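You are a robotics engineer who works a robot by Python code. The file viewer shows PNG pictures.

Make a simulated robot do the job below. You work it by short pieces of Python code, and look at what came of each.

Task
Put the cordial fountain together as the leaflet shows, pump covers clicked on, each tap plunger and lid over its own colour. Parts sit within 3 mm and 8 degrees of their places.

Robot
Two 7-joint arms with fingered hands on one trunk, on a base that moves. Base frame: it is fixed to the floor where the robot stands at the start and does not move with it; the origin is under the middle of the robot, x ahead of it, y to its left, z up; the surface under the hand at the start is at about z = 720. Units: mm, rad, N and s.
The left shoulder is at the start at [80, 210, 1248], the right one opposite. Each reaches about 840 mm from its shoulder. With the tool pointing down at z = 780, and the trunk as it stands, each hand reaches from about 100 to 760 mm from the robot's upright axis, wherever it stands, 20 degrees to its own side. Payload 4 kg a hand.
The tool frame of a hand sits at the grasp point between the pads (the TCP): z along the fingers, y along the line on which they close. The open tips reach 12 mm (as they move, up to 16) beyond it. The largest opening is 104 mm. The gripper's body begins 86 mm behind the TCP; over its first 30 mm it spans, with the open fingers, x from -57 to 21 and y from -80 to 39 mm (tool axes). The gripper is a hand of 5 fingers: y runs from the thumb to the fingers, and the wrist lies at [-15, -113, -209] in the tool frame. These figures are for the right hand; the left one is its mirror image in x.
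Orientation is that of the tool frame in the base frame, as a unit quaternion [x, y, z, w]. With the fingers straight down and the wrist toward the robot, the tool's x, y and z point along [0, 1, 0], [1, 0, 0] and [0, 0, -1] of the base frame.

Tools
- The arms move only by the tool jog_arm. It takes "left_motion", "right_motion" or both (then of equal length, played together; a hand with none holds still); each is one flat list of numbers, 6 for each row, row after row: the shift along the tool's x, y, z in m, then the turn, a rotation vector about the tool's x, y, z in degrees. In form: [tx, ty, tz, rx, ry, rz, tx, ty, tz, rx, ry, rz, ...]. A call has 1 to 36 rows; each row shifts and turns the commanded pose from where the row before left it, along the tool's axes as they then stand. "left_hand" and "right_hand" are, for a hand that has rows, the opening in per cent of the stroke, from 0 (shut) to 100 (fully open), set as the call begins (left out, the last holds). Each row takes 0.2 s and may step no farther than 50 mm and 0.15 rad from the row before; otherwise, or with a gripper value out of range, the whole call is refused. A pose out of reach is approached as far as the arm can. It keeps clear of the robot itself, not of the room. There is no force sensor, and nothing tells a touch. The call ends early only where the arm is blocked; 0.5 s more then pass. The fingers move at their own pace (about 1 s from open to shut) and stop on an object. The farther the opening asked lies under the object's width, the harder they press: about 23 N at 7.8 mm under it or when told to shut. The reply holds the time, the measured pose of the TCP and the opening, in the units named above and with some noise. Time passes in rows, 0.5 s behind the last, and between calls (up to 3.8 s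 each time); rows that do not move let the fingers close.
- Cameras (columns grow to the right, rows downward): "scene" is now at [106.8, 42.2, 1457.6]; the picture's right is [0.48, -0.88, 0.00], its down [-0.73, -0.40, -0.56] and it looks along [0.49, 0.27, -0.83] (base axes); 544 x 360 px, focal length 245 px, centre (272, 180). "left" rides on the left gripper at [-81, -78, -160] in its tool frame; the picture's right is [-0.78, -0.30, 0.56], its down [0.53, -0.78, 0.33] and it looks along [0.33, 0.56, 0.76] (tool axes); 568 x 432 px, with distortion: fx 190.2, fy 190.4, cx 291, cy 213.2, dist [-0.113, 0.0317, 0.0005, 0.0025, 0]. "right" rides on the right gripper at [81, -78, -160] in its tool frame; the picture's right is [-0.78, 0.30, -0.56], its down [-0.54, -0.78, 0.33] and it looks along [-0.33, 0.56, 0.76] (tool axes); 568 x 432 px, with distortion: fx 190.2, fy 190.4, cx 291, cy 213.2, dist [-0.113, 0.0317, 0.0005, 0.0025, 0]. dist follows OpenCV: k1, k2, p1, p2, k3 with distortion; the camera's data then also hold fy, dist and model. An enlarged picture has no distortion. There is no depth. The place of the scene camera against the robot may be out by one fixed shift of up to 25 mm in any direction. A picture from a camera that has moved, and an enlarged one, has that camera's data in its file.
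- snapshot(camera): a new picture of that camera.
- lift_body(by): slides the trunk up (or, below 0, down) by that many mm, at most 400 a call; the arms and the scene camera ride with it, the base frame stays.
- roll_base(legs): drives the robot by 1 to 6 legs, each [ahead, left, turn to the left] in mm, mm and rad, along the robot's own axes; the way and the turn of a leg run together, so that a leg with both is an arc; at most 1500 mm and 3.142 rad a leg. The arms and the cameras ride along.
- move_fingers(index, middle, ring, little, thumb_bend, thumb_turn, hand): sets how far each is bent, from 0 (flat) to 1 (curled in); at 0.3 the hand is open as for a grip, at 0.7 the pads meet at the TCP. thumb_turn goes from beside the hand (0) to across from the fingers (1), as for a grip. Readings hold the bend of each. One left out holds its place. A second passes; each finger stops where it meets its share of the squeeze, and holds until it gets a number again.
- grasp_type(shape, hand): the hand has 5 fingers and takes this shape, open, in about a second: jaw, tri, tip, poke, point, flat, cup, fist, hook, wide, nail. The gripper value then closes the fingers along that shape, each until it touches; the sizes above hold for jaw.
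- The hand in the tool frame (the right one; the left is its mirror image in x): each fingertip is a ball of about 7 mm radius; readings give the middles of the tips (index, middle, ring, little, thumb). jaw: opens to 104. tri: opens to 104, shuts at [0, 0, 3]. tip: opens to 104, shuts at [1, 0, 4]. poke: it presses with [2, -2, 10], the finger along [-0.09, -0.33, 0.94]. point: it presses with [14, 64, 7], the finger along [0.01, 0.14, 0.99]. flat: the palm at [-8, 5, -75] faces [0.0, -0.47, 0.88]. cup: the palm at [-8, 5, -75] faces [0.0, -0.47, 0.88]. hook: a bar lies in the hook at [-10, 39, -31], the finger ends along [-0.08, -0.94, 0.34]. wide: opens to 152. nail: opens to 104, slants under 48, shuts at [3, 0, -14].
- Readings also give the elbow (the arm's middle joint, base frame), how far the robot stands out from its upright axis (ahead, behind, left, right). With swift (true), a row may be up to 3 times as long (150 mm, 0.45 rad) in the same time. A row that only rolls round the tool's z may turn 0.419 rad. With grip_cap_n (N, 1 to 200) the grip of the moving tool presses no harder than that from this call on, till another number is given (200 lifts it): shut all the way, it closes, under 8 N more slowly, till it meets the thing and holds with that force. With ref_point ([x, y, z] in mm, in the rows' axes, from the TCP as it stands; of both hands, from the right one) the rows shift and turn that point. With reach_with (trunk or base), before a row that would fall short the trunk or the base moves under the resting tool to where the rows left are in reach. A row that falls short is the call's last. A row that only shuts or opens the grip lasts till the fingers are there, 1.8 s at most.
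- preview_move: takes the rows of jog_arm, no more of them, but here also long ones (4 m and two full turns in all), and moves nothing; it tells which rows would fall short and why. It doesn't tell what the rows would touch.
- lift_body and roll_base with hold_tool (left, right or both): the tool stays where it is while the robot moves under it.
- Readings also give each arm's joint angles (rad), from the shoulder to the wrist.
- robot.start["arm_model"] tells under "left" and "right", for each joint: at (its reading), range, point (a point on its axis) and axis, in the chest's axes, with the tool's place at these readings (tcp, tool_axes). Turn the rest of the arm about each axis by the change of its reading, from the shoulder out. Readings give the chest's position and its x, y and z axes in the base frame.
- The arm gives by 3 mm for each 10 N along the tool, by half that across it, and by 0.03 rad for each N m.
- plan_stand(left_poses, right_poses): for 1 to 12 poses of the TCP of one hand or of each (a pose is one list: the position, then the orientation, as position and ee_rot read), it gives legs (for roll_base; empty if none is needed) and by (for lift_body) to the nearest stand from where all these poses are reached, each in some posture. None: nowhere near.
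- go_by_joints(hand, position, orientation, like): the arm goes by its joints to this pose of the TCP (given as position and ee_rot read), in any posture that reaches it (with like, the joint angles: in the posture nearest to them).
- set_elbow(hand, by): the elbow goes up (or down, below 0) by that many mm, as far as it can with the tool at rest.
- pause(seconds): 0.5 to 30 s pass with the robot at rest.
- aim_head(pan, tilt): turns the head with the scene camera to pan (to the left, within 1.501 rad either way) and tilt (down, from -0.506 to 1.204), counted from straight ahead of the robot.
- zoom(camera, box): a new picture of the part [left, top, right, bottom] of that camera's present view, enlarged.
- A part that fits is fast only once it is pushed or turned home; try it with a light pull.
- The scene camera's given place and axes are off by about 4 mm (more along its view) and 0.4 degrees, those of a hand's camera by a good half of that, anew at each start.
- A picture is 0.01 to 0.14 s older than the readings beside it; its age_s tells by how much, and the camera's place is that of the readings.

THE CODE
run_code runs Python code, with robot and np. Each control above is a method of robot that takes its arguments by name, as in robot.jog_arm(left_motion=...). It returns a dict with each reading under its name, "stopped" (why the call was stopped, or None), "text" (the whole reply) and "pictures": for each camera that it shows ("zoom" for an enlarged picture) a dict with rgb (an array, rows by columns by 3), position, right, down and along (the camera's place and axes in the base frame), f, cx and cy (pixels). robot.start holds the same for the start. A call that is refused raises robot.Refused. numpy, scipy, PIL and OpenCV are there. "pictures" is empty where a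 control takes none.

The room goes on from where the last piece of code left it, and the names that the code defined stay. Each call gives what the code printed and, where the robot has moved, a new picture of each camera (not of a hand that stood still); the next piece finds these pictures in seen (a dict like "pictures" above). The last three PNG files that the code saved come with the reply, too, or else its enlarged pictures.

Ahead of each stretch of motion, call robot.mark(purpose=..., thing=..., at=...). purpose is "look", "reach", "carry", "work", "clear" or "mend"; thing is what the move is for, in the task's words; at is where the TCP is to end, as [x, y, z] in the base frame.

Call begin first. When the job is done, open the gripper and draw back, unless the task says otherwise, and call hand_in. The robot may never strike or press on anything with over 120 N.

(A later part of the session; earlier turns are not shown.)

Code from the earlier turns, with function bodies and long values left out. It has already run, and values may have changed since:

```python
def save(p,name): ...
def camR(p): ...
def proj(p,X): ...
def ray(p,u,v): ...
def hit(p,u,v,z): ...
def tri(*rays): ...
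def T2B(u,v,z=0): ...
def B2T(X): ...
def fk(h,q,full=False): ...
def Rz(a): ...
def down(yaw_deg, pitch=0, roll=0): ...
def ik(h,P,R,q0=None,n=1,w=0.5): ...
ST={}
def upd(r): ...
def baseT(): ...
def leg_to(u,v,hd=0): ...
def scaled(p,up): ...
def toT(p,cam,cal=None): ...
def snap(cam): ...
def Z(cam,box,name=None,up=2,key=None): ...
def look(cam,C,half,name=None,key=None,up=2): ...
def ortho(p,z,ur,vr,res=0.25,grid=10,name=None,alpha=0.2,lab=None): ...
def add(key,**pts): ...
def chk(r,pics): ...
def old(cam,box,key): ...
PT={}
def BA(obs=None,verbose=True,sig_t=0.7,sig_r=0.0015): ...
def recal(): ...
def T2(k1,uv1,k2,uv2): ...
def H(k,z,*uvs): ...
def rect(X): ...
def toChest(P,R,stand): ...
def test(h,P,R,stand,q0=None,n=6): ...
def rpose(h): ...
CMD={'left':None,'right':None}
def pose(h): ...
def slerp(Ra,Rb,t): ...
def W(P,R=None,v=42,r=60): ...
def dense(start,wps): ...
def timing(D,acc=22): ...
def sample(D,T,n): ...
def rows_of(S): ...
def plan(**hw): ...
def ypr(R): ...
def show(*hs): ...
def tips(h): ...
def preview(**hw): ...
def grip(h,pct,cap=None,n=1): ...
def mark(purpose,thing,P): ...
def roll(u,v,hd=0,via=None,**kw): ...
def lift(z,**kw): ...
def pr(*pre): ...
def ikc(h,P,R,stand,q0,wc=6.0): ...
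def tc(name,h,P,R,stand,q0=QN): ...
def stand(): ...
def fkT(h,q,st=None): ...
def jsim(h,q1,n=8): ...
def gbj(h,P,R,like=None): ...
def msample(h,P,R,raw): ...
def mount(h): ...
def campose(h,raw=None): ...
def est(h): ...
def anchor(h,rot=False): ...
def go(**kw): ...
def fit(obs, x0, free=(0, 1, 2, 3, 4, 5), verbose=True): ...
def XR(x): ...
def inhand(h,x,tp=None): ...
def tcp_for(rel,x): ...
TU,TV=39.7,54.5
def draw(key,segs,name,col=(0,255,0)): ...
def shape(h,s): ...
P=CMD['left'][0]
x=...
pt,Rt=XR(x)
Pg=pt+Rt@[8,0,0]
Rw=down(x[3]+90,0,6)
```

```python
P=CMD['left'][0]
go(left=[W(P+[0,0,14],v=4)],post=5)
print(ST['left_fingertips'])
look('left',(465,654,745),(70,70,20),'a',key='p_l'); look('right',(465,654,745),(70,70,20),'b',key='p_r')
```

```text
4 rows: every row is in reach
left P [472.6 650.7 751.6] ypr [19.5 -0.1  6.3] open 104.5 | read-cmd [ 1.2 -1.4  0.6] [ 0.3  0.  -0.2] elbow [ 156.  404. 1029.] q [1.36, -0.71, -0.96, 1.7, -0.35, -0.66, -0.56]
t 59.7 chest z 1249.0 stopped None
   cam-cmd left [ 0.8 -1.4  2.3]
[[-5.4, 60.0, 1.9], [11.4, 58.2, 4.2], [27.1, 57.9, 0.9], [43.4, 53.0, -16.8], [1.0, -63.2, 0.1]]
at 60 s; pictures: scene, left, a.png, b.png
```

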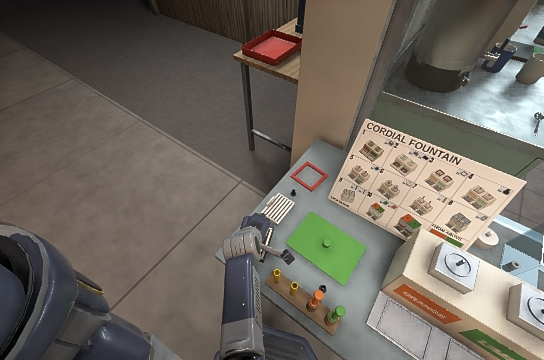

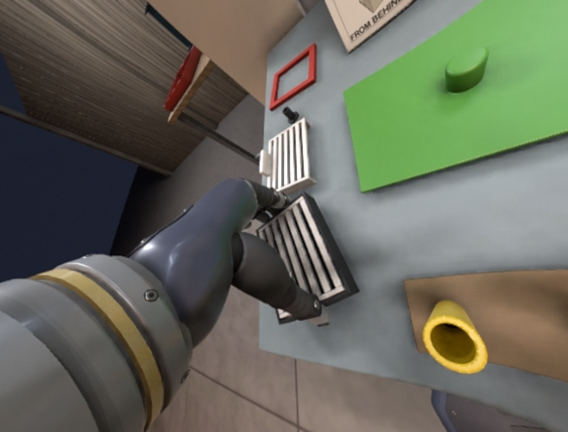

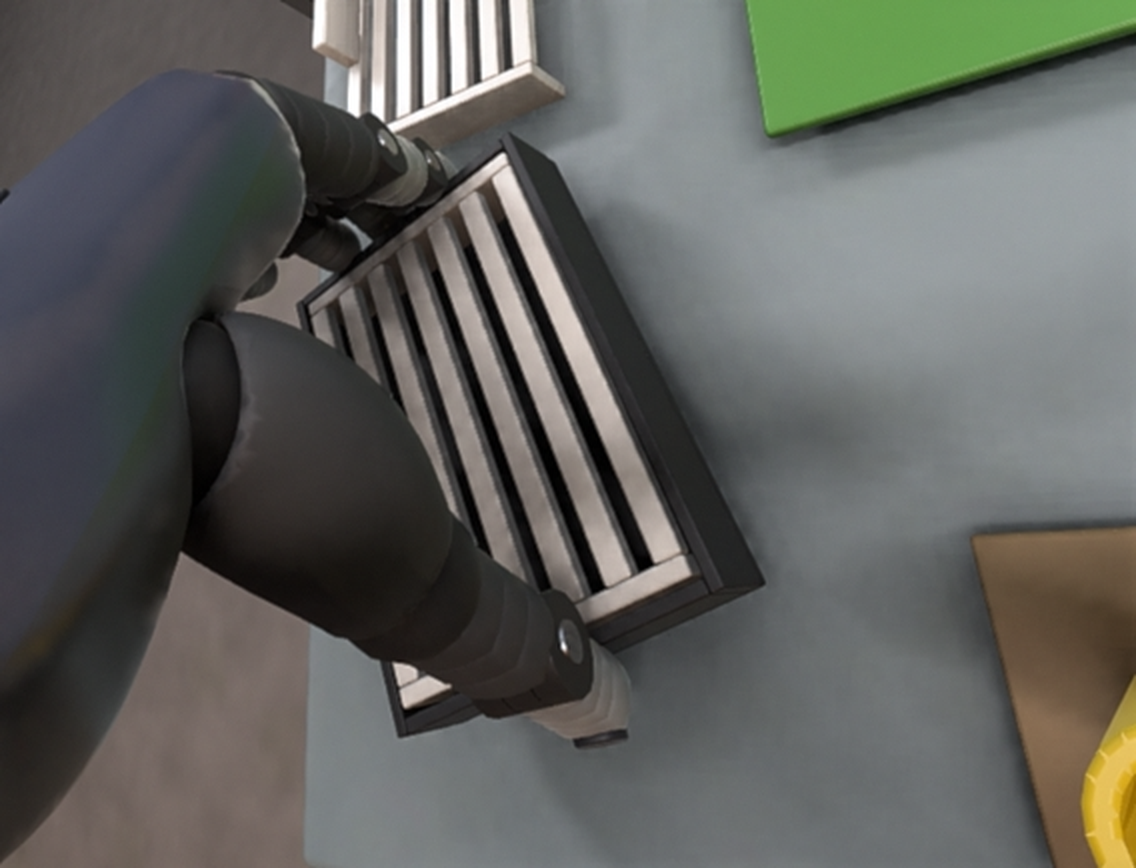

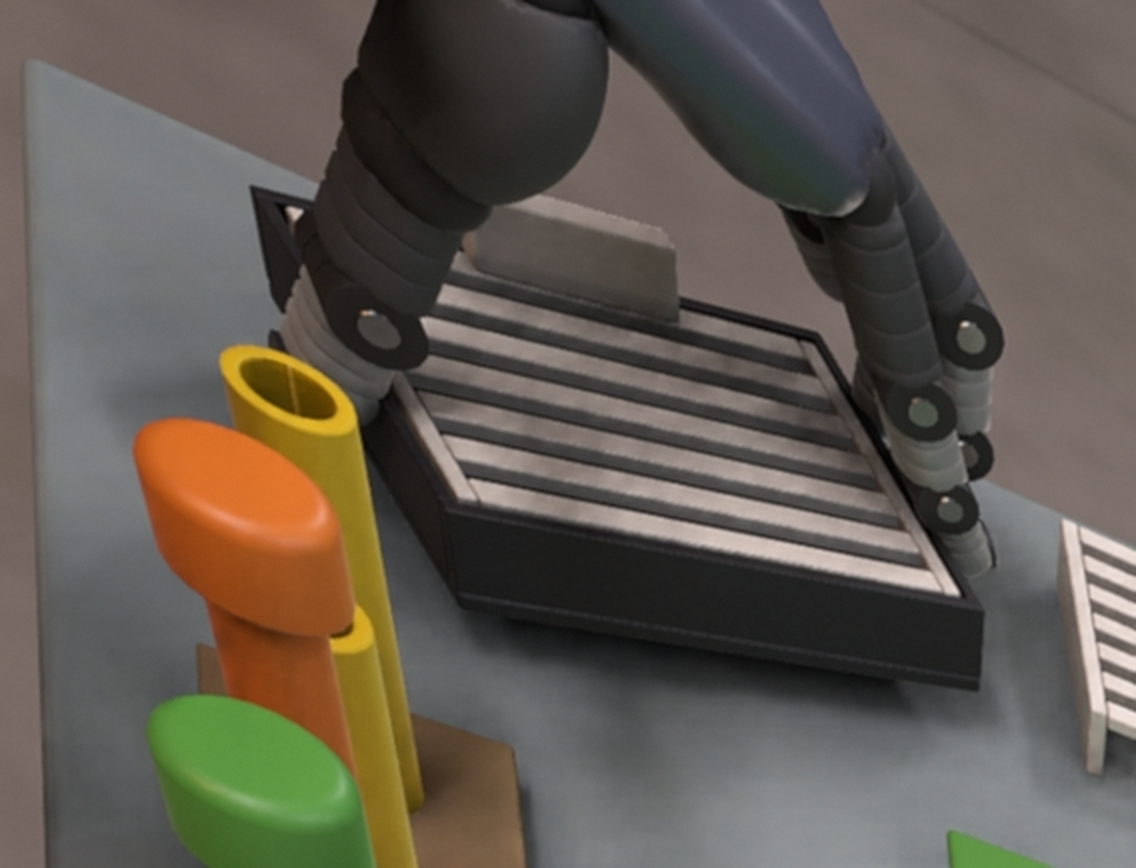

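```python
x=fit([('p_l',(TU,TV,0),(508,132)),('p_l',(-TU,TV,0),(297,305)),('p_l',(TU,-TV,0),(711,595)),('p_l',(TU,-TV,-21.5),(766,582)),('p_l',(TU,TV,-21.5),(555,162)),('p_l',(-TU,-TV,0),(400,738)),
 ('p_r',(-TU,-TV,0),(249,185)),('p_r',(TU,TV,0),(983,612)),('p_r',(TU,TV,-21.5),(978,691)),('p_r',(TU,-TV,-21.5),(462,607)),('p_r',(-TU,TV,0),(818,331))],[468,660,752,-71,0,0])
relT=inhand('left',x,est('left'))
FY=-0.55  # fountain yaw
pkL=np.mean([PT[k] for k in('pLBL','pLBR','pLFR','pLFL')],0); print(pkL)
A=tcp_for(relT,[pkL[0]-4,pkL[1],772,180+FY,0,0]); print(A[0],ypr(A[1]))
P,R=CMD['left']
Lw=[W(P+[5,-3,40],v=20,r=25),W((520,560,795),slerp(R,A[1],0.6),v=30),W((492,400,795),A[1],v=30),W(A[0]+[0,0,20],A[1],v=30,r=20),W(*A,v=15)]
mark('carry','left drip tray with grate to the orange pocket',A[0]-[0,0,20])
preview(left=Lw)
S,n=plan(left=Lw)
for P,R in S['left'][::2]:
    c=P+R@relT[0]; Rr=R@relT[1]; cs=np.array([c+Rr@[a*TU,b*TV,-21.5] for a in(-1,1) for b in(-1,1)])
    print(P.round(),ypr(R).round(),'cam',(P+R@[-81,-78,-160]).round(),'corners u',cs[:,0].min().round(),cs[:,0].max().round(),'z',cs[:,2].min().round())
```

```text
fit [467.3 658.5 750.6 -70.9   1.3   0.6] sd [0.1 0.3 0.3 0.2 0.3 0.2] res [8.0, 4.0, 11.0, 4.0, 6.0, 7.0, 5.0, 8.0, 3.0, 4.0, 2.0]
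[507.  205.8 734.9]
[494.  203.6 774.3] [-90.2   0.6   4.9]
24 rows: every row is in reach
[471. 652. 751.] [20. -0.  6.] cam [431. 534. 902.] corners u 402.0 531.0 z 726.0
[476. 648. 781.] [18.  0.  6.] cam [432. 531. 932.] corners u 407.0 535.0 z 756.0
[487. 628. 792.] [4. 0. 6.] cam [416. 526. 943.] corners u 427.0 541.0 z 767.0
[497. 606. 793.] [-12.   0.   6.] cam [402. 528. 944.] corners u 435.0 559.0 z 768.0
[506. 583. 794.] [-28.   1.   6.] cam [394. 533. 946.] corners u 442.0 576.0 z 770.0
[512. 554. 795.] [-43.   1.   5.] cam [391. 536. 947.] corners u 450.0 584.0 z 770.0
[511. 513. 795.] [-59.   1.   5.] cam [390. 529. 948.] corners u 456.0 580.0 z 771.0
[502. 457. 795.] [-75.   1.   5.] cam [390. 505. 948.] corners u 458.0 563.0 z 771.0
[495. 399. 795.] [-86.   1.   5.] cam [395. 469. 948.] corners u 461.0 546.0 z 771.0
[493. 339. 795.] [-90.   1.   5.] cam [399. 416. 948.] corners u 461.0 542.0 z 771.0
[493. 280. 795.] [-90.   1.   5.] cam [399. 357. 948.] corners u 462.0 542.0 z 771.0
[494. 220. 794.] [-90.   1.   5.] cam [400. 297. 948.] corners u 463.0 543.0 z 770.0
[494. 204. 774.] [-90.   1.   5.] cam [400. 280. 928.] corners u 463.0 543.0 z 750.0
at 60 s; pictures: scene
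```

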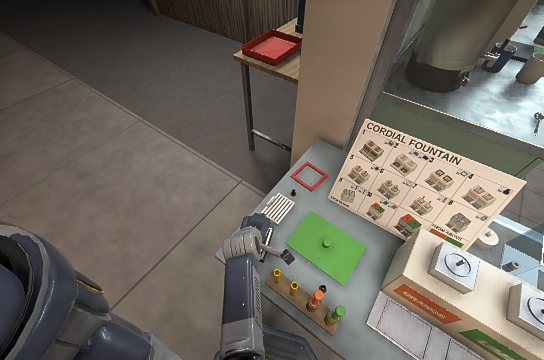

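```python
go(left=Lw)
print(ST['left_fingertips'])
look('left',(503,205,750),(55,70,22),'a',key='q_l'); look('right',(503,205,750),(55,70,22),'b',key='q_r'); look('scene',(503,205,750),(55,70,22),'c',key='q_s')
```

```text
24 rows: every row is in reach
left P [493.1 202.7 774.9] ypr [-90.1   0.5   4.7] open 98.3 | read-cmd [-0.9 -0.9  0.6] [-0.1  0.2  0.1] elbow [ 207.  411. 1034.] q [1.63, -0.8, -2.04, 0.87, -0.08, -1.12, -1.44]
t 65.7 chest z 1250.4 stopped None
   cam-cmd left [-2.7 -1.6  2. ]
[[-5.4, 60.0, 1.9], [11.4, 58.2, 4.2], [27.1, 57.9, 0.9], [43.4, 53.0, -16.8], [-0.4, -63.3, -0.4]]
at 66 s; pictures: scene, left, a.png, b.png, c.png
```

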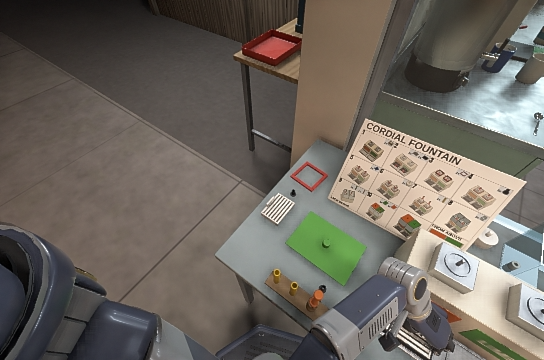

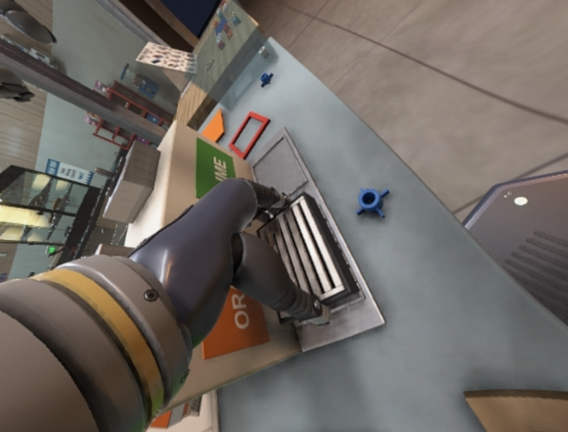

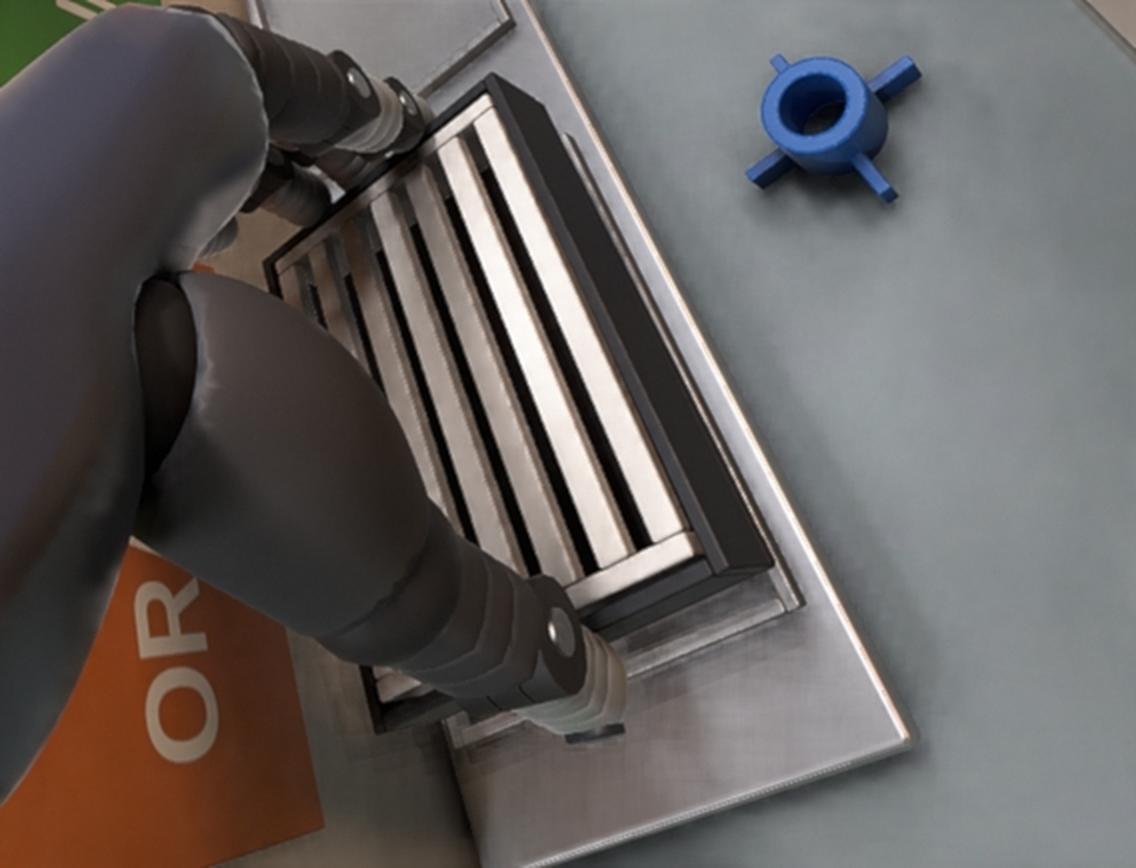

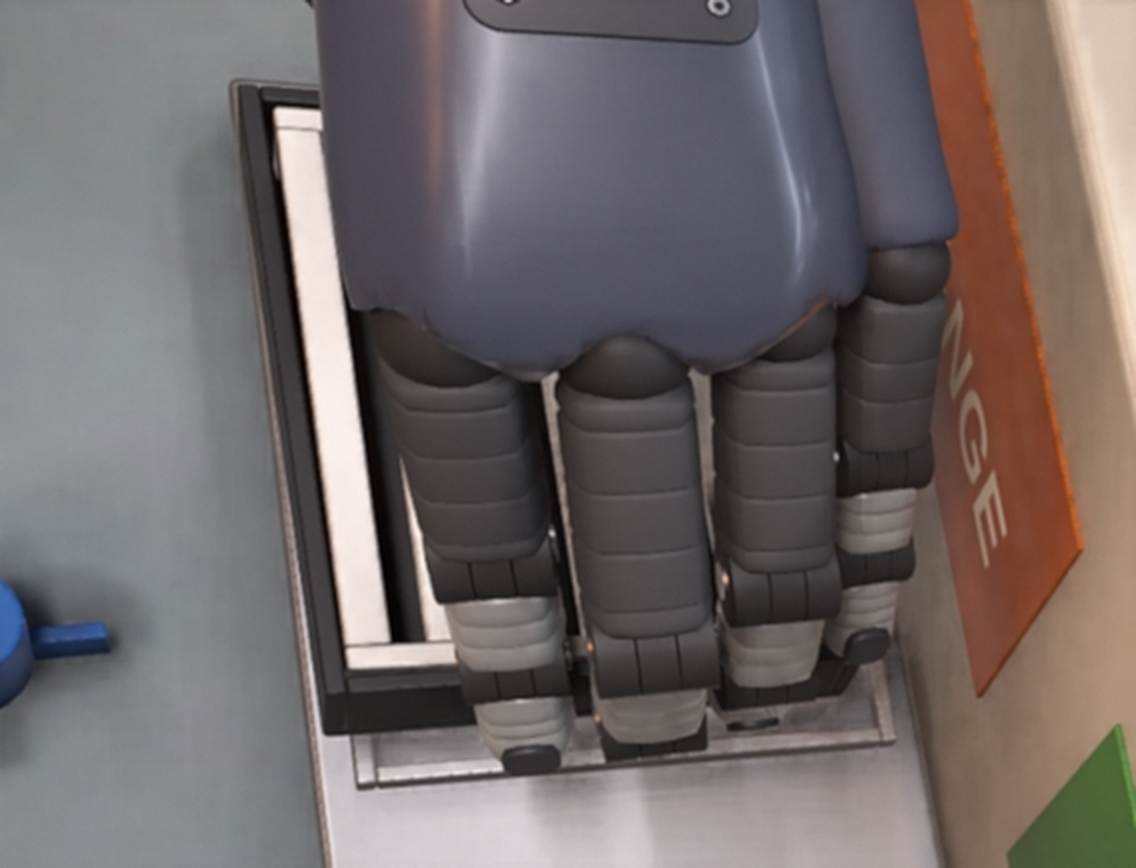

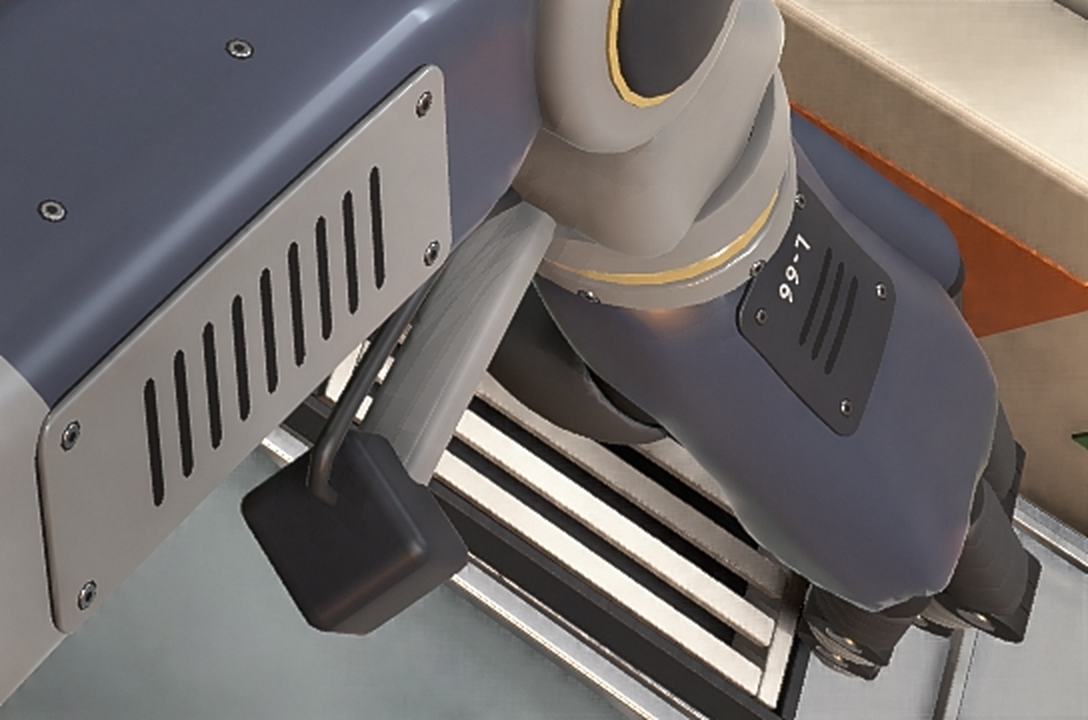

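```python
xt=fit([('q_l',(TU,TV,0),(492,72)),('q_l',(-TU,TV,0),(264,262)),('q_l',(TU,-TV,0),(718,578)),('q_l',(TU,-TV,-21.5),(774,567)),('q_l',(TU,TV,-21.5),(541,104)),('q_l',(-TU,-TV,0),(376,732)),
 ('q_r',(TU,TV,0),(322,696)),('q_r',(TU,TV,-21.5),(324,733)),('q_r',(TU,-TV,0),(238,84))],[503,205,772,180,0,0])
PU,PV=43.6,59.1
xp=fit([('q_l',(-PU,PV,0),(797,605)),('q_l',(-PU,-PV,0),(565,134)),('q_l',(PU,PV,0),(455,746)),('q_r',(-PU,-PV,0),(356,783)),('q_r',(PU,-PV,0),(894,739)),('q_r',(-PU+3,-PV+3,0),(376,766))],[507,205,735,0,0,0],free=(0,1,2,3))
```

```text
fit [499.  203.8 775.  180.   -0.3  -0.6] sd [0.1 0.1 0.3 0.1 0.4 0.3] res [3.0, 0.0, 13.0, 4.0, 5.0, 3.0, 9.0, 2.0, 8.0]
fit [508.  204.9 734.6  -0.8   0.    0. ] sd [0.2 0.2 0.5 0.2] res [0.0, 2.0, 2.0, 2.0, 2.0, 2.0]
at 66 s; pictures: none, as the robot has not moved
```

```python
for z in(830,845,860): print(H('q_r',z,(958,225),(950,270)))
for z in(800,815): print(H('q_r',z,(934,465)))
P,R=est('left'); print(P,P+R@[58,40,-70],P+R@[58,0,-100])
print(H('q_r',730,(935,800)))
```

```text
[[552.4 205.4 830. ]
 [549.6 196.7 830. ]]
[[547.5 196.4 845. ]
 [544.8 188.  845. ]]
[[542.5 187.3 860. ]
 [539.9 179.4 860. ]]
[[549.5 174.6 800. ]]
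[[545.1 167.6 815. ]]
[492.1 202.3 775.7] [544.  161.6 849.9] [541.6 201.3 880.2]
[[557.4 133.4 730. ]]
at 66 s; pictures: none, as the robot has not moved
```

```python
relT=inhand('left',xt,CMD['left'])
A=tcp_for(relT,[xp[0]-0.5,xp[1],735+21.5+3,180+xp[3],0.5,0]); print(A[0],ypr(A[1]))
go(left=[W(*A,v=8)])
look('left',(495,215,740),(45,60,12),'a',key='q_l'); look('right',(503,160,742),(50,25,12),'b',key='q_r'); look('scene',(480,180,742),(30,50,12),'c',key='q_s')
```

```text
[502.6 204.8 758.7] [-90.9  -0.    5.7]
left P [502.4 204.2 758.9] ypr [-91.    0.1   5.5] open 99.1 | read-cmd [-0.1 -0.6  0.2] [ 0.2  0.2 -0.1] elbow [ 218.  414. 1033.] q [1.69, -0.8, -2.04, 0.78, -0.07, -1.06, -1.5]
t 66.6 chest z 1250.4 stopped None
   cam-cmd left [-0.5 -1.2  0.4]
at 67 s; pictures: scene, left, a.png, b.png, c.png
```

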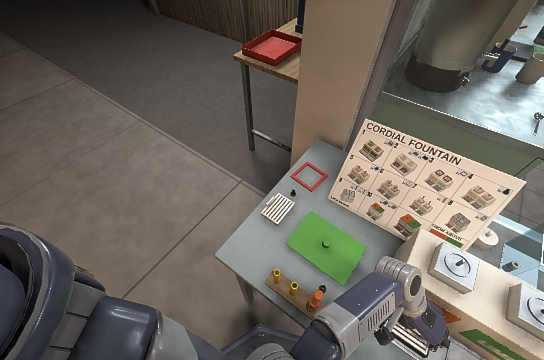

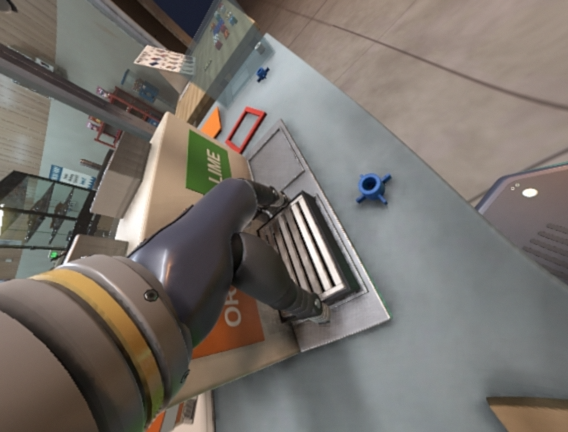

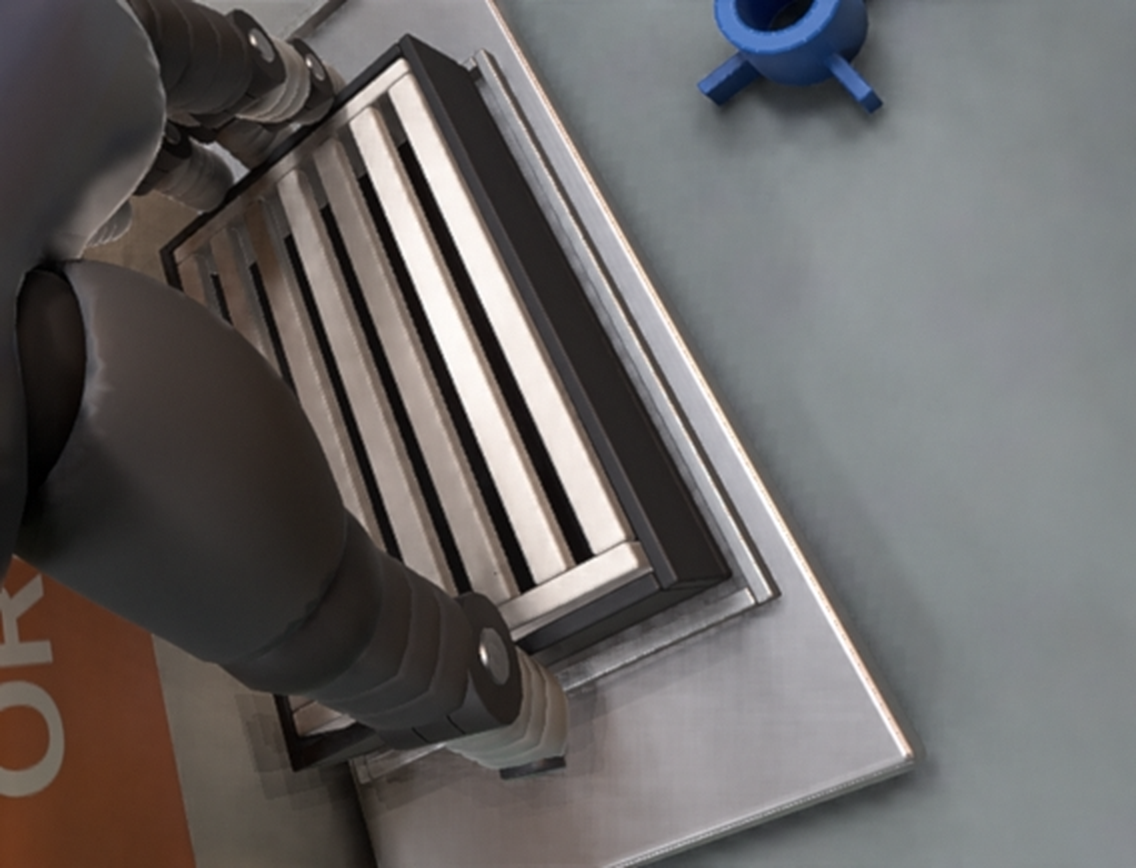

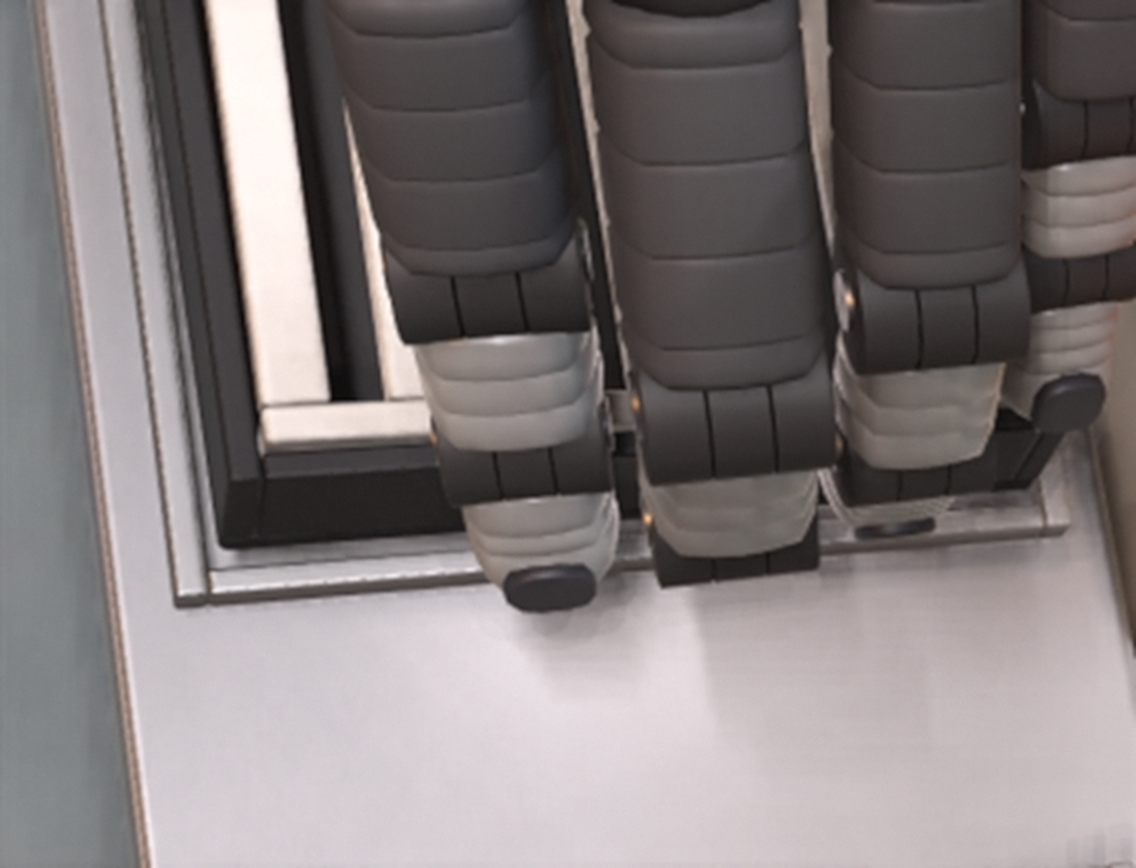

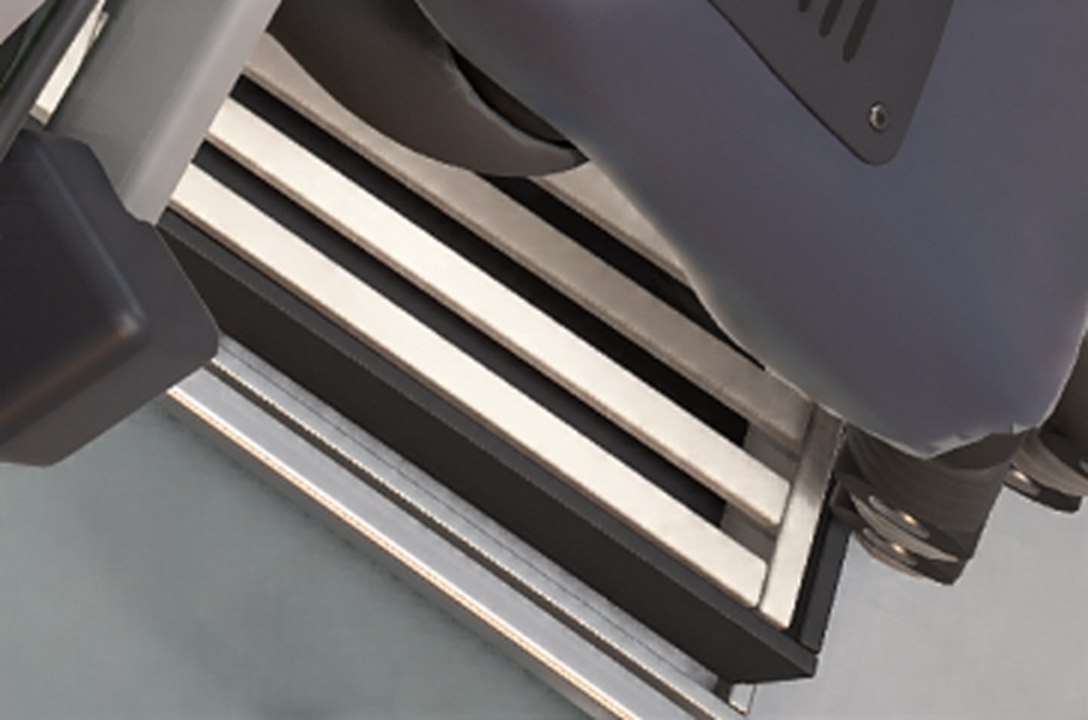

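```python
P,R=CMD['left']
go(left=[W(P+[0,0,-7.5],v=4)])
mark('clear','left drip tray in its pocket',P+[-15,0,70])
grip('left',82,cap=200)
P,R=CMD['left']
go(left=[W(P+[-3,0,35],v=15,r=15),W(P+[-15,20,85],v=30)])
look('left',(505,205,742),(50,65,12),'a',key='q_l'); look('right',(505,205,742),(50,65,12),'b',key='q_r')
```

```text
left P [503.2 203.8 752.8] ypr [-90.9   0.2   5.7] open 105.0 | read-cmd [ 0.6 -0.9  1.6] [0.2 0.  0. ] elbow [ 221.  414. 1036.] q [1.7, -0.8, -2.04, 0.75, -0.07, -1.04, -1.51]
t 67.4 chest z 1250.5 stopped None
   cam-cmd left [-1.2 -0.8  1.5]
left P [501.9 204.7 750.7] ypr [-91.    0.1   5.5] open 123.4 | read-cmd [-0.6 -0.  -0.5] [ 0.2  0.2 -0.1] elbow [ 226.  418. 1032.] q [1.7, -0.8, -2.04, 0.74, -0.07, -1.03, -1.52]
t 68.9 chest z 1250.4 stopped None
[[-6.4, 68.6, -2.9], [11.4, 69.5, -3.0], [27.1, 70.1, -6.1], [41.7, 64.6, -24.9], [0.3, -70.1, -3.7]]
6 rows: every row is in reach
left P [489.  222.8 837.3] ypr [-90.9   0.1   5.6] open 123.3 | read-cmd [ 1.4 -2.   1.1] [0.1 0.  0. ] elbow [ 189.  402. 1035.] q [1.54, -0.8, -2.01, 1.14, -0.09, -1.34, -1.43]
t 70.5 chest z 1250.4 stopped None
   cam-cmd left [ 2.1 -2.6  0.6]
at 71 s; pictures: scene, left, a.png, b.png
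```

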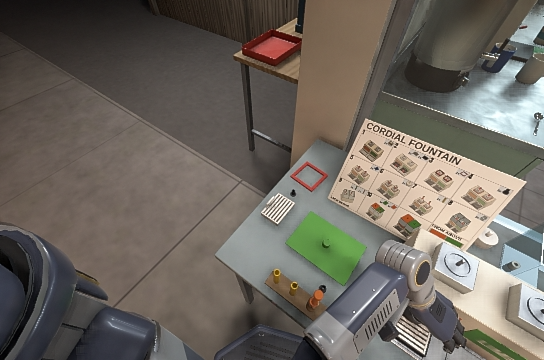

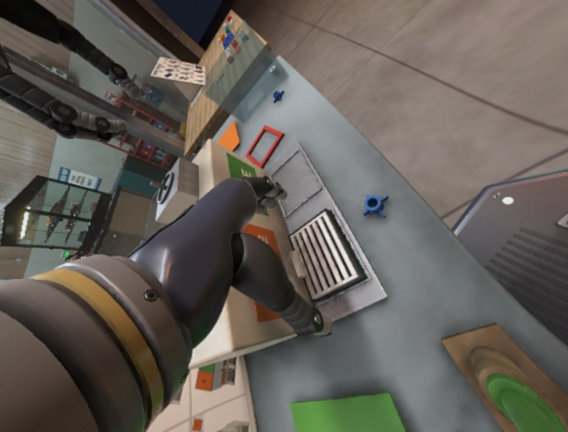

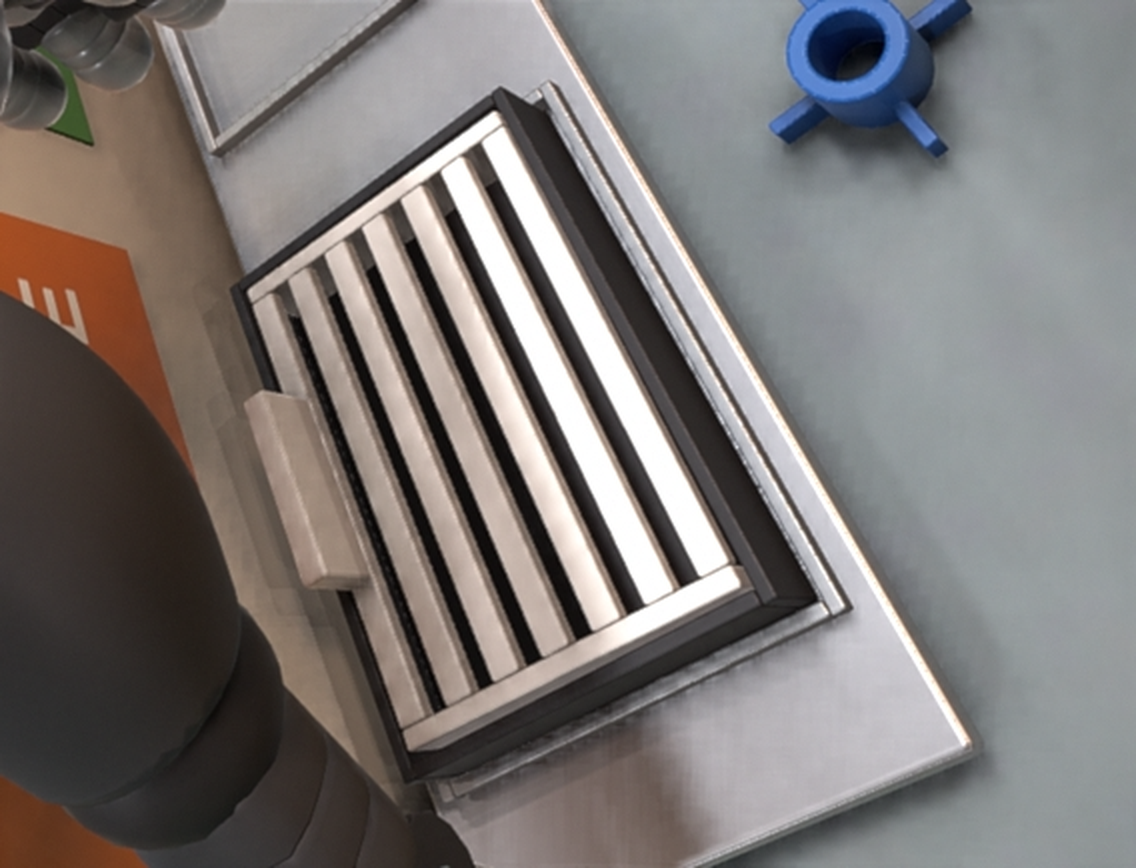

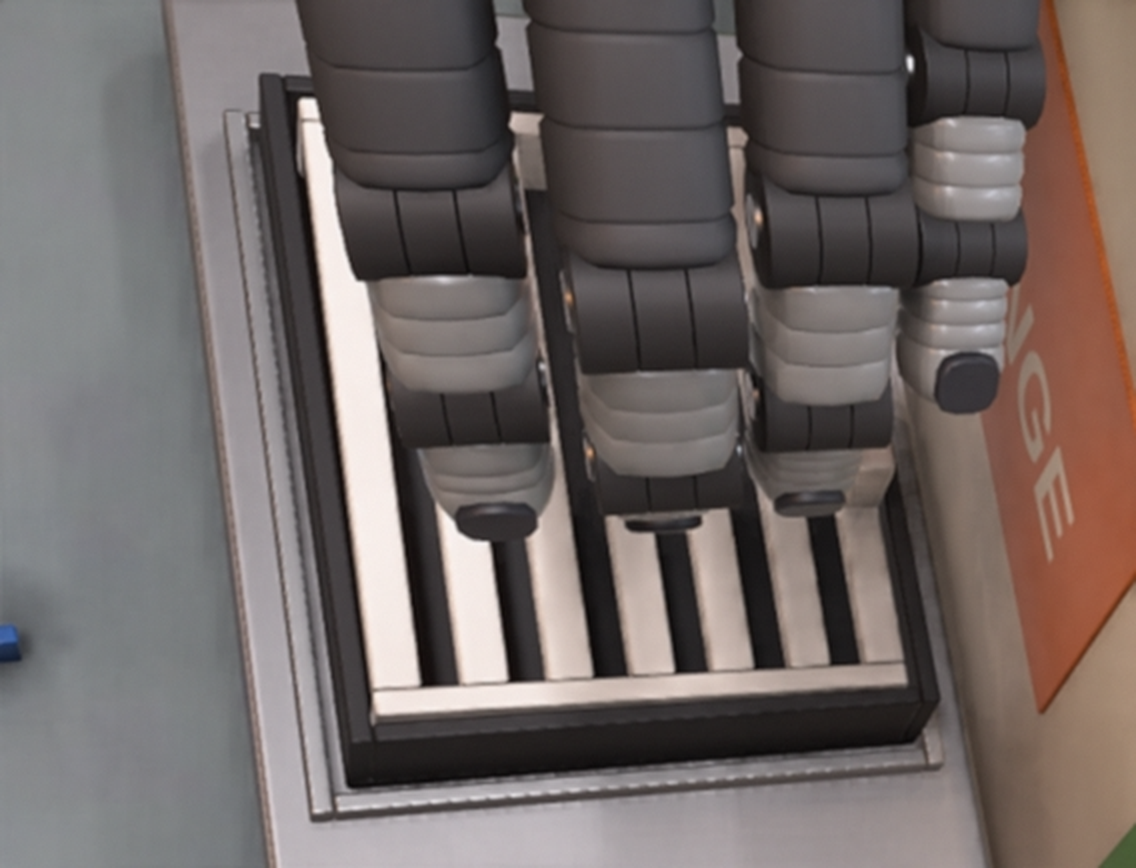

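```python
Lw=[W((480,300,940),down(-80),r=60),W((430,760,1000),down(-25))]
preview(left=Lw)
Lw2=[W((480,300,940),down(-80),r=60),W((450,830,980),down(-25))]
if preview(left=Lw2): Lw=Lw2
mark('clear','left hand away from the tray',Lw[-1]['P'])
go(left=Lw)
shape('right','tip')
```

```text
16 rows: left hand would fall short: row 11, 12, 13, 14, 15, 16 (row 11: joint 1, 6 at its end (1 is at the shoulder); short by 30.0 mm and 0.052 rad; another posture of the arm reaches the last pose; with reach_with the robot looks for a place from which the rows are in reach)
18 rows: left hand would fall short: row 11, 12, 13, 14, 15, 16, 17, 18 (row 11: joint 1, 6 at its end (1 is at the shoulder); short by 33.0 mm and 0.052 rad; another posture of the arm reaches the last pose; with reach_with the robot looks for a place from which the rows are in reach)
16 rows: left hand would fall short: row 11, 12, 13, 14, 15, 16 (row 11: joint 1, 6 at its end (1 is at the shoulder); short by 30.0 mm and 0.052 rad; another posture of the arm reaches the last pose; with reach_with the robot looks for a place from which the rows are in reach)
Traceback (most recent call last):
  File "code64", line 7, in <module>
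    go(left=Lw)
    ~~^^^^^^^^^
  File "code34", line 12, in go
    r=_go(**kw)
  File "code24", line 63, in go
    if check and n>3 and not preview(left=left,right=right): raise RuntimeError('not in reach')
                                                             ^^^^^^^^^^^^^^^^^^^^^^^^^^^^^^^^^^
RuntimeError: not in reach
at 71 s; pictures: scene
```

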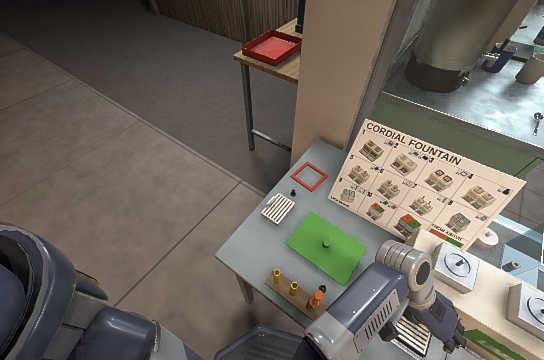

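```python
def jsim(h,q1,n=8,q0=None):
    q0=np.array(ST[h+'_joint angles'] if q0 is None else q0); s=1 if h=='right' else -1
    for t in np.linspace(0,1,n+1):
        P,R,pts=fkT(h,q0*(1-t)+q1*t); print('%.2f'%t,'tcp',P.round(),'ypr',ypr(R).round(),'cam',(P+R@[81*s,-78,-160]).round(),'elb',pts[3].round())
e,q0=ik('left',*toChest((480,320,960),down(-75),stand()),q0=ST['left_joint angles']); print(np.round(q0,2).tolist())
for P,y in[((500,880,960),-10),((450,900,950),0)]:
    q1=tc('wait','left',P,down(y),stand(),[0.8,0.4,-0.6,1.7,0.6,-1.6,-0.5]); jsim('left',q1,q0=q0)
```

```text
[1.52, -0.89, -1.97, 1.65, -0.21, -1.77, -1.24]
wait err 0.0 [1.24, 0.98, -1.21, 1.53, 1.21, -1.27, -0.46] margin 0.63 elbow [ 112.  852. 1075.]
0.00 tcp [480. 320. 960.] ypr [-75.  -0.  -0.] cam [ 382.  374. 1120.] elb [ 192.  386. 1053.]
0.12 tcp [454. 356. 880.] ypr [-70.   3.  -7.] cam [ 373.  400. 1052.] elb [ 170.  432. 1007.]
0.25 tcp [431. 414. 816.] ypr [-63.   7. -12.] cam [364. 444. 998.] elb [149. 488. 973.]
0.38 tcp [415. 488. 773.] ypr [-55.  11. -14.] cam [359. 502. 960.] elb [131. 552. 954.]
0.50 tcp [411. 574. 755.] ypr [-45.  14. -14.] cam [359. 570. 944.] elb [118. 618. 949.]
0.62 tcp [418. 664. 764.] ypr [-35.  15. -12.] cam [365. 643. 951.] elb [109. 685. 960.]
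0.75 tcp [437. 752. 801.] ypr [-25.  13.  -7.] cam [377. 713. 983.] elb [105. 749. 986.]
0.88 tcp [465. 827. 867.] ypr [-16.   8.  -3.] cam [ 393.  773. 1041.] elb [ 106.  805. 1025.]
1.00 tcp [500. 880. 960.] ypr [-10.   0.   0.] cam [ 409.  814. 1120.] elb [ 112.  852. 1075.]
wait err 0.1 [1.29, 0.69, -0.94, 1.66, 0.93, -1.47, -0.49] margin 0.54 elbow [ 108.  789. 1011.]
0.00 tcp [480. 320. 960.] ypr [-75.  -0.  -0.] cam [ 382.  374. 1120.] elb [ 192.  386. 1053.]
0.12 tcp [455. 362. 886.] ypr [-68.   3.  -8.] cam [ 376.  404. 1060.] elb [ 173.  424. 1014.]
0.25 tcp [433. 422. 828.] ypr [-60.   7. -14.] cam [ 370.  449. 1012.] elb [156. 469. 983.]
0.38 tcp [416. 496. 790.] ypr [-50.  12. -16.] cam [365. 506. 978.] elb [140. 519. 962.]
0.50 tcp [408. 579. 772.] ypr [-39.  15. -16.] cam [363. 571. 962.] elb [126. 574. 951.]
0.62 tcp [408. 668. 778.] ypr [-28.  16. -13.] cam [363. 642. 967.] elb [116. 630. 950.]
0.75 tcp [416. 756. 810.] ypr [-16.  14.  -8.] cam [366. 711. 994.] elb [110. 686. 960.]
0.88 tcp [431. 836. 868.] ypr [-7.  8. -4.] cam [ 370.  772. 1042.] elb [107. 739. 981.]
1.00 tcp [450. 900. 950.] ypr [ 0. -0.  0.] cam [ 372.  819. 1110.] elb [ 108.  789. 1011.]
at 71 s; pictures: none, as the robot has not moved
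```

```python
for mid,P,y in[((540,550,920),(480,900,920),0),((560,550,920),(500,900,900),10),((520,550,920),(430,900,900),10),((560,550,920),(520,900,930),-20)]:
    preview(left=[W((482,260,920),down(-85),r=50),W(mid,down(-30),r=120),W(P,down(y))])
```

```text
20 rows: left hand would fall short: row 12, 13, 14, 15, 16, 17, 18, 19, 20 (row 12: joint 1 at its end (1 is at the shoulder); short by 41.0 mm and 0.087 rad; another posture of the arm reaches the last pose; with reach_with the robot looks for a place from which the rows are in reach)
20 rows: left hand would fall short: row 11, 12, 13, 14, 15, 16, 17, 18, 19, 20 (row 11: joint 1 at its end (1 is at the shoulder); short by 16.0 mm and 0.035 rad; another posture of the arm reaches the last pose; with reach_with the robot looks for a place from which the rows are in reach)
20 rows: left hand would fall short: row 12, 13, 14, 15, 16, 17, 18, 19, 20 (row 12: joint 1 at its end (1 is at the shoulder); short by 9.0 mm and 0.017 rad; another posture of the arm reaches the last pose; with reach_with the robot looks for a place from which the rows are in reach)
20 rows: left hand would fall short: row 11, 12, 13, 14, 15, 16, 17, 18, 19, 20 (row 11: joint 1 at its end (1 is at the shoulder); short by 28.0 mm and 0.052 rad; another posture of the arm reaches the last pose; with reach_with the robot looks for a place from which the rows are in reach)
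at 71 s; pictures: scene
```

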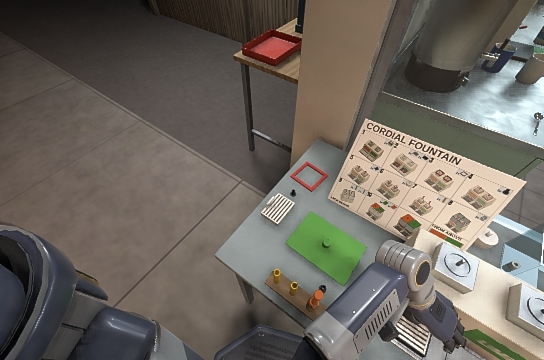

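```python
mark('clear','left hand away from the tray',(490,880,990))
go(left=[W((490,260,990),down(-80))])
q1=tc('wait','left',(490,880,990),down(-10),stand(),[0.8,0.4,-0.6,1.7,0.6,-1.6,-0.5])
try: gbj('left',(490,880,990),down(-10),q1)
except robot.Refused as e: print('refused',e)
```

```text
6 rows: every row is in reach
left P [491.1 261.6 991.8] ypr [-79.8   0.1  -0.1] open 123.3 | read-cmd [1.1 1.6 1.8] [0.1 0.1 0.2] elbow [ 207.  366. 1078.] q [1.56, -1.02, -2.08, 1.46, -0.28, -1.74, -1.19]
t 72.2 chest z 1250.7 stopped None
   cam-cmd left [1.6 0.3 1.5]
wait err 0.0 [1.28, 1.07, -1.23, 1.58, 1.3, -1.28, -0.41] margin 0.59 elbow [ 102.  866. 1099.]
left P [490.5 880.4 989.4] ypr [-10.    0.2   0. ] open 123.3 | read-cmd [ 0.5  0.4 -0.6] [0.  0.2 0. ] elbow [ 106.  860. 1089.] q [1.26, 1.03, -1.17, 1.58, 1.26, -1.33, -0.42]
t 77.6 chest z 1249.8 stopped None
at 78 s; pictures: scene, left
```

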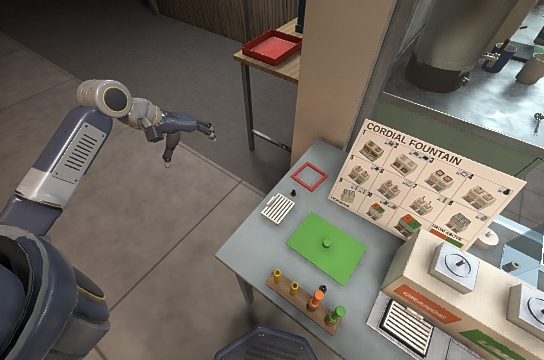

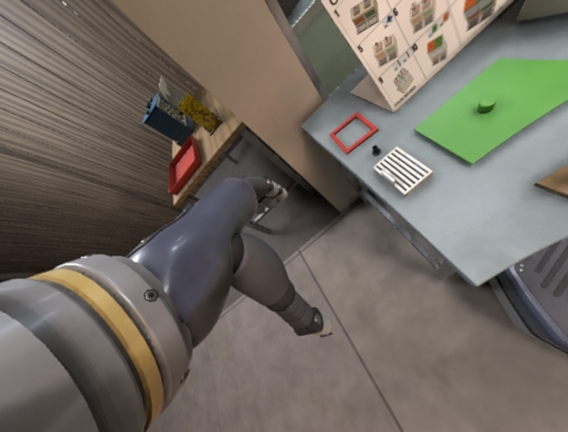

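```python
mark('reach','second drip grate',(609.6,706.6,752))
shape('right','tip')
Rg=down(88.75)
Rw_=[W((560,330,1010),down(70),r=120),W((605,690,860),Rg,r=50),W((609.6,706.6,785),Rg,v=25)]
preview(right=Rw_+[W((609.6,706.6,750),Rg)])
```

```text
tip 102.1 [[1.2, 56.8, 3.4], [-9.3, -4.1, -43.3], [-25.1, -6.9, -52.9], [-36.3, -7.7, -57.1], [-0.8, -59.0, 2.0]]
23 rows: every row is in reach
at 78 s; pictures: scene, right
```

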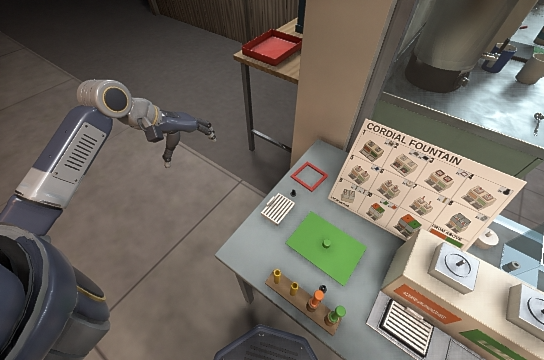

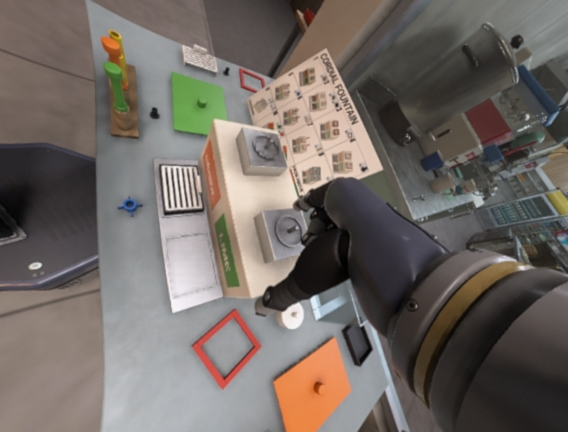

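```python
go(right=Rw_,rg=28)
print(ST['right_fingertips'])
look('right',(609,680,745),(55,45,18),'a',key='r_r'); look('left',(609,690,755),(50,40,35),'b',key='r_l')
```

```text
22 rows: every row is in reach
right P [607.3 707.  786.5] ypr [88.8  0.1 -0.1] open 28.8 | read-cmd [-2.3  0.4  1.5] [-0.1 -0.1  0.1] elbow [ 489.  327. 1054.] q [-0.2, 0.91, -0.97, 0.61, 1.13, -0.77, -0.68]
t 83.9 chest z 1251.5 stopped None
   cam-cmd right [-3.2  0.2 -0. ]
[[-0.3, 22.2, 4.0], [-8.8, -3.7, -47.0], [-24.8, -6.9, -54.3], [-36.6, -7.2, -60.2], [-0.1, -22.3, 2.5]]
at 84 s; pictures: scene, right, a.png, b.png
```

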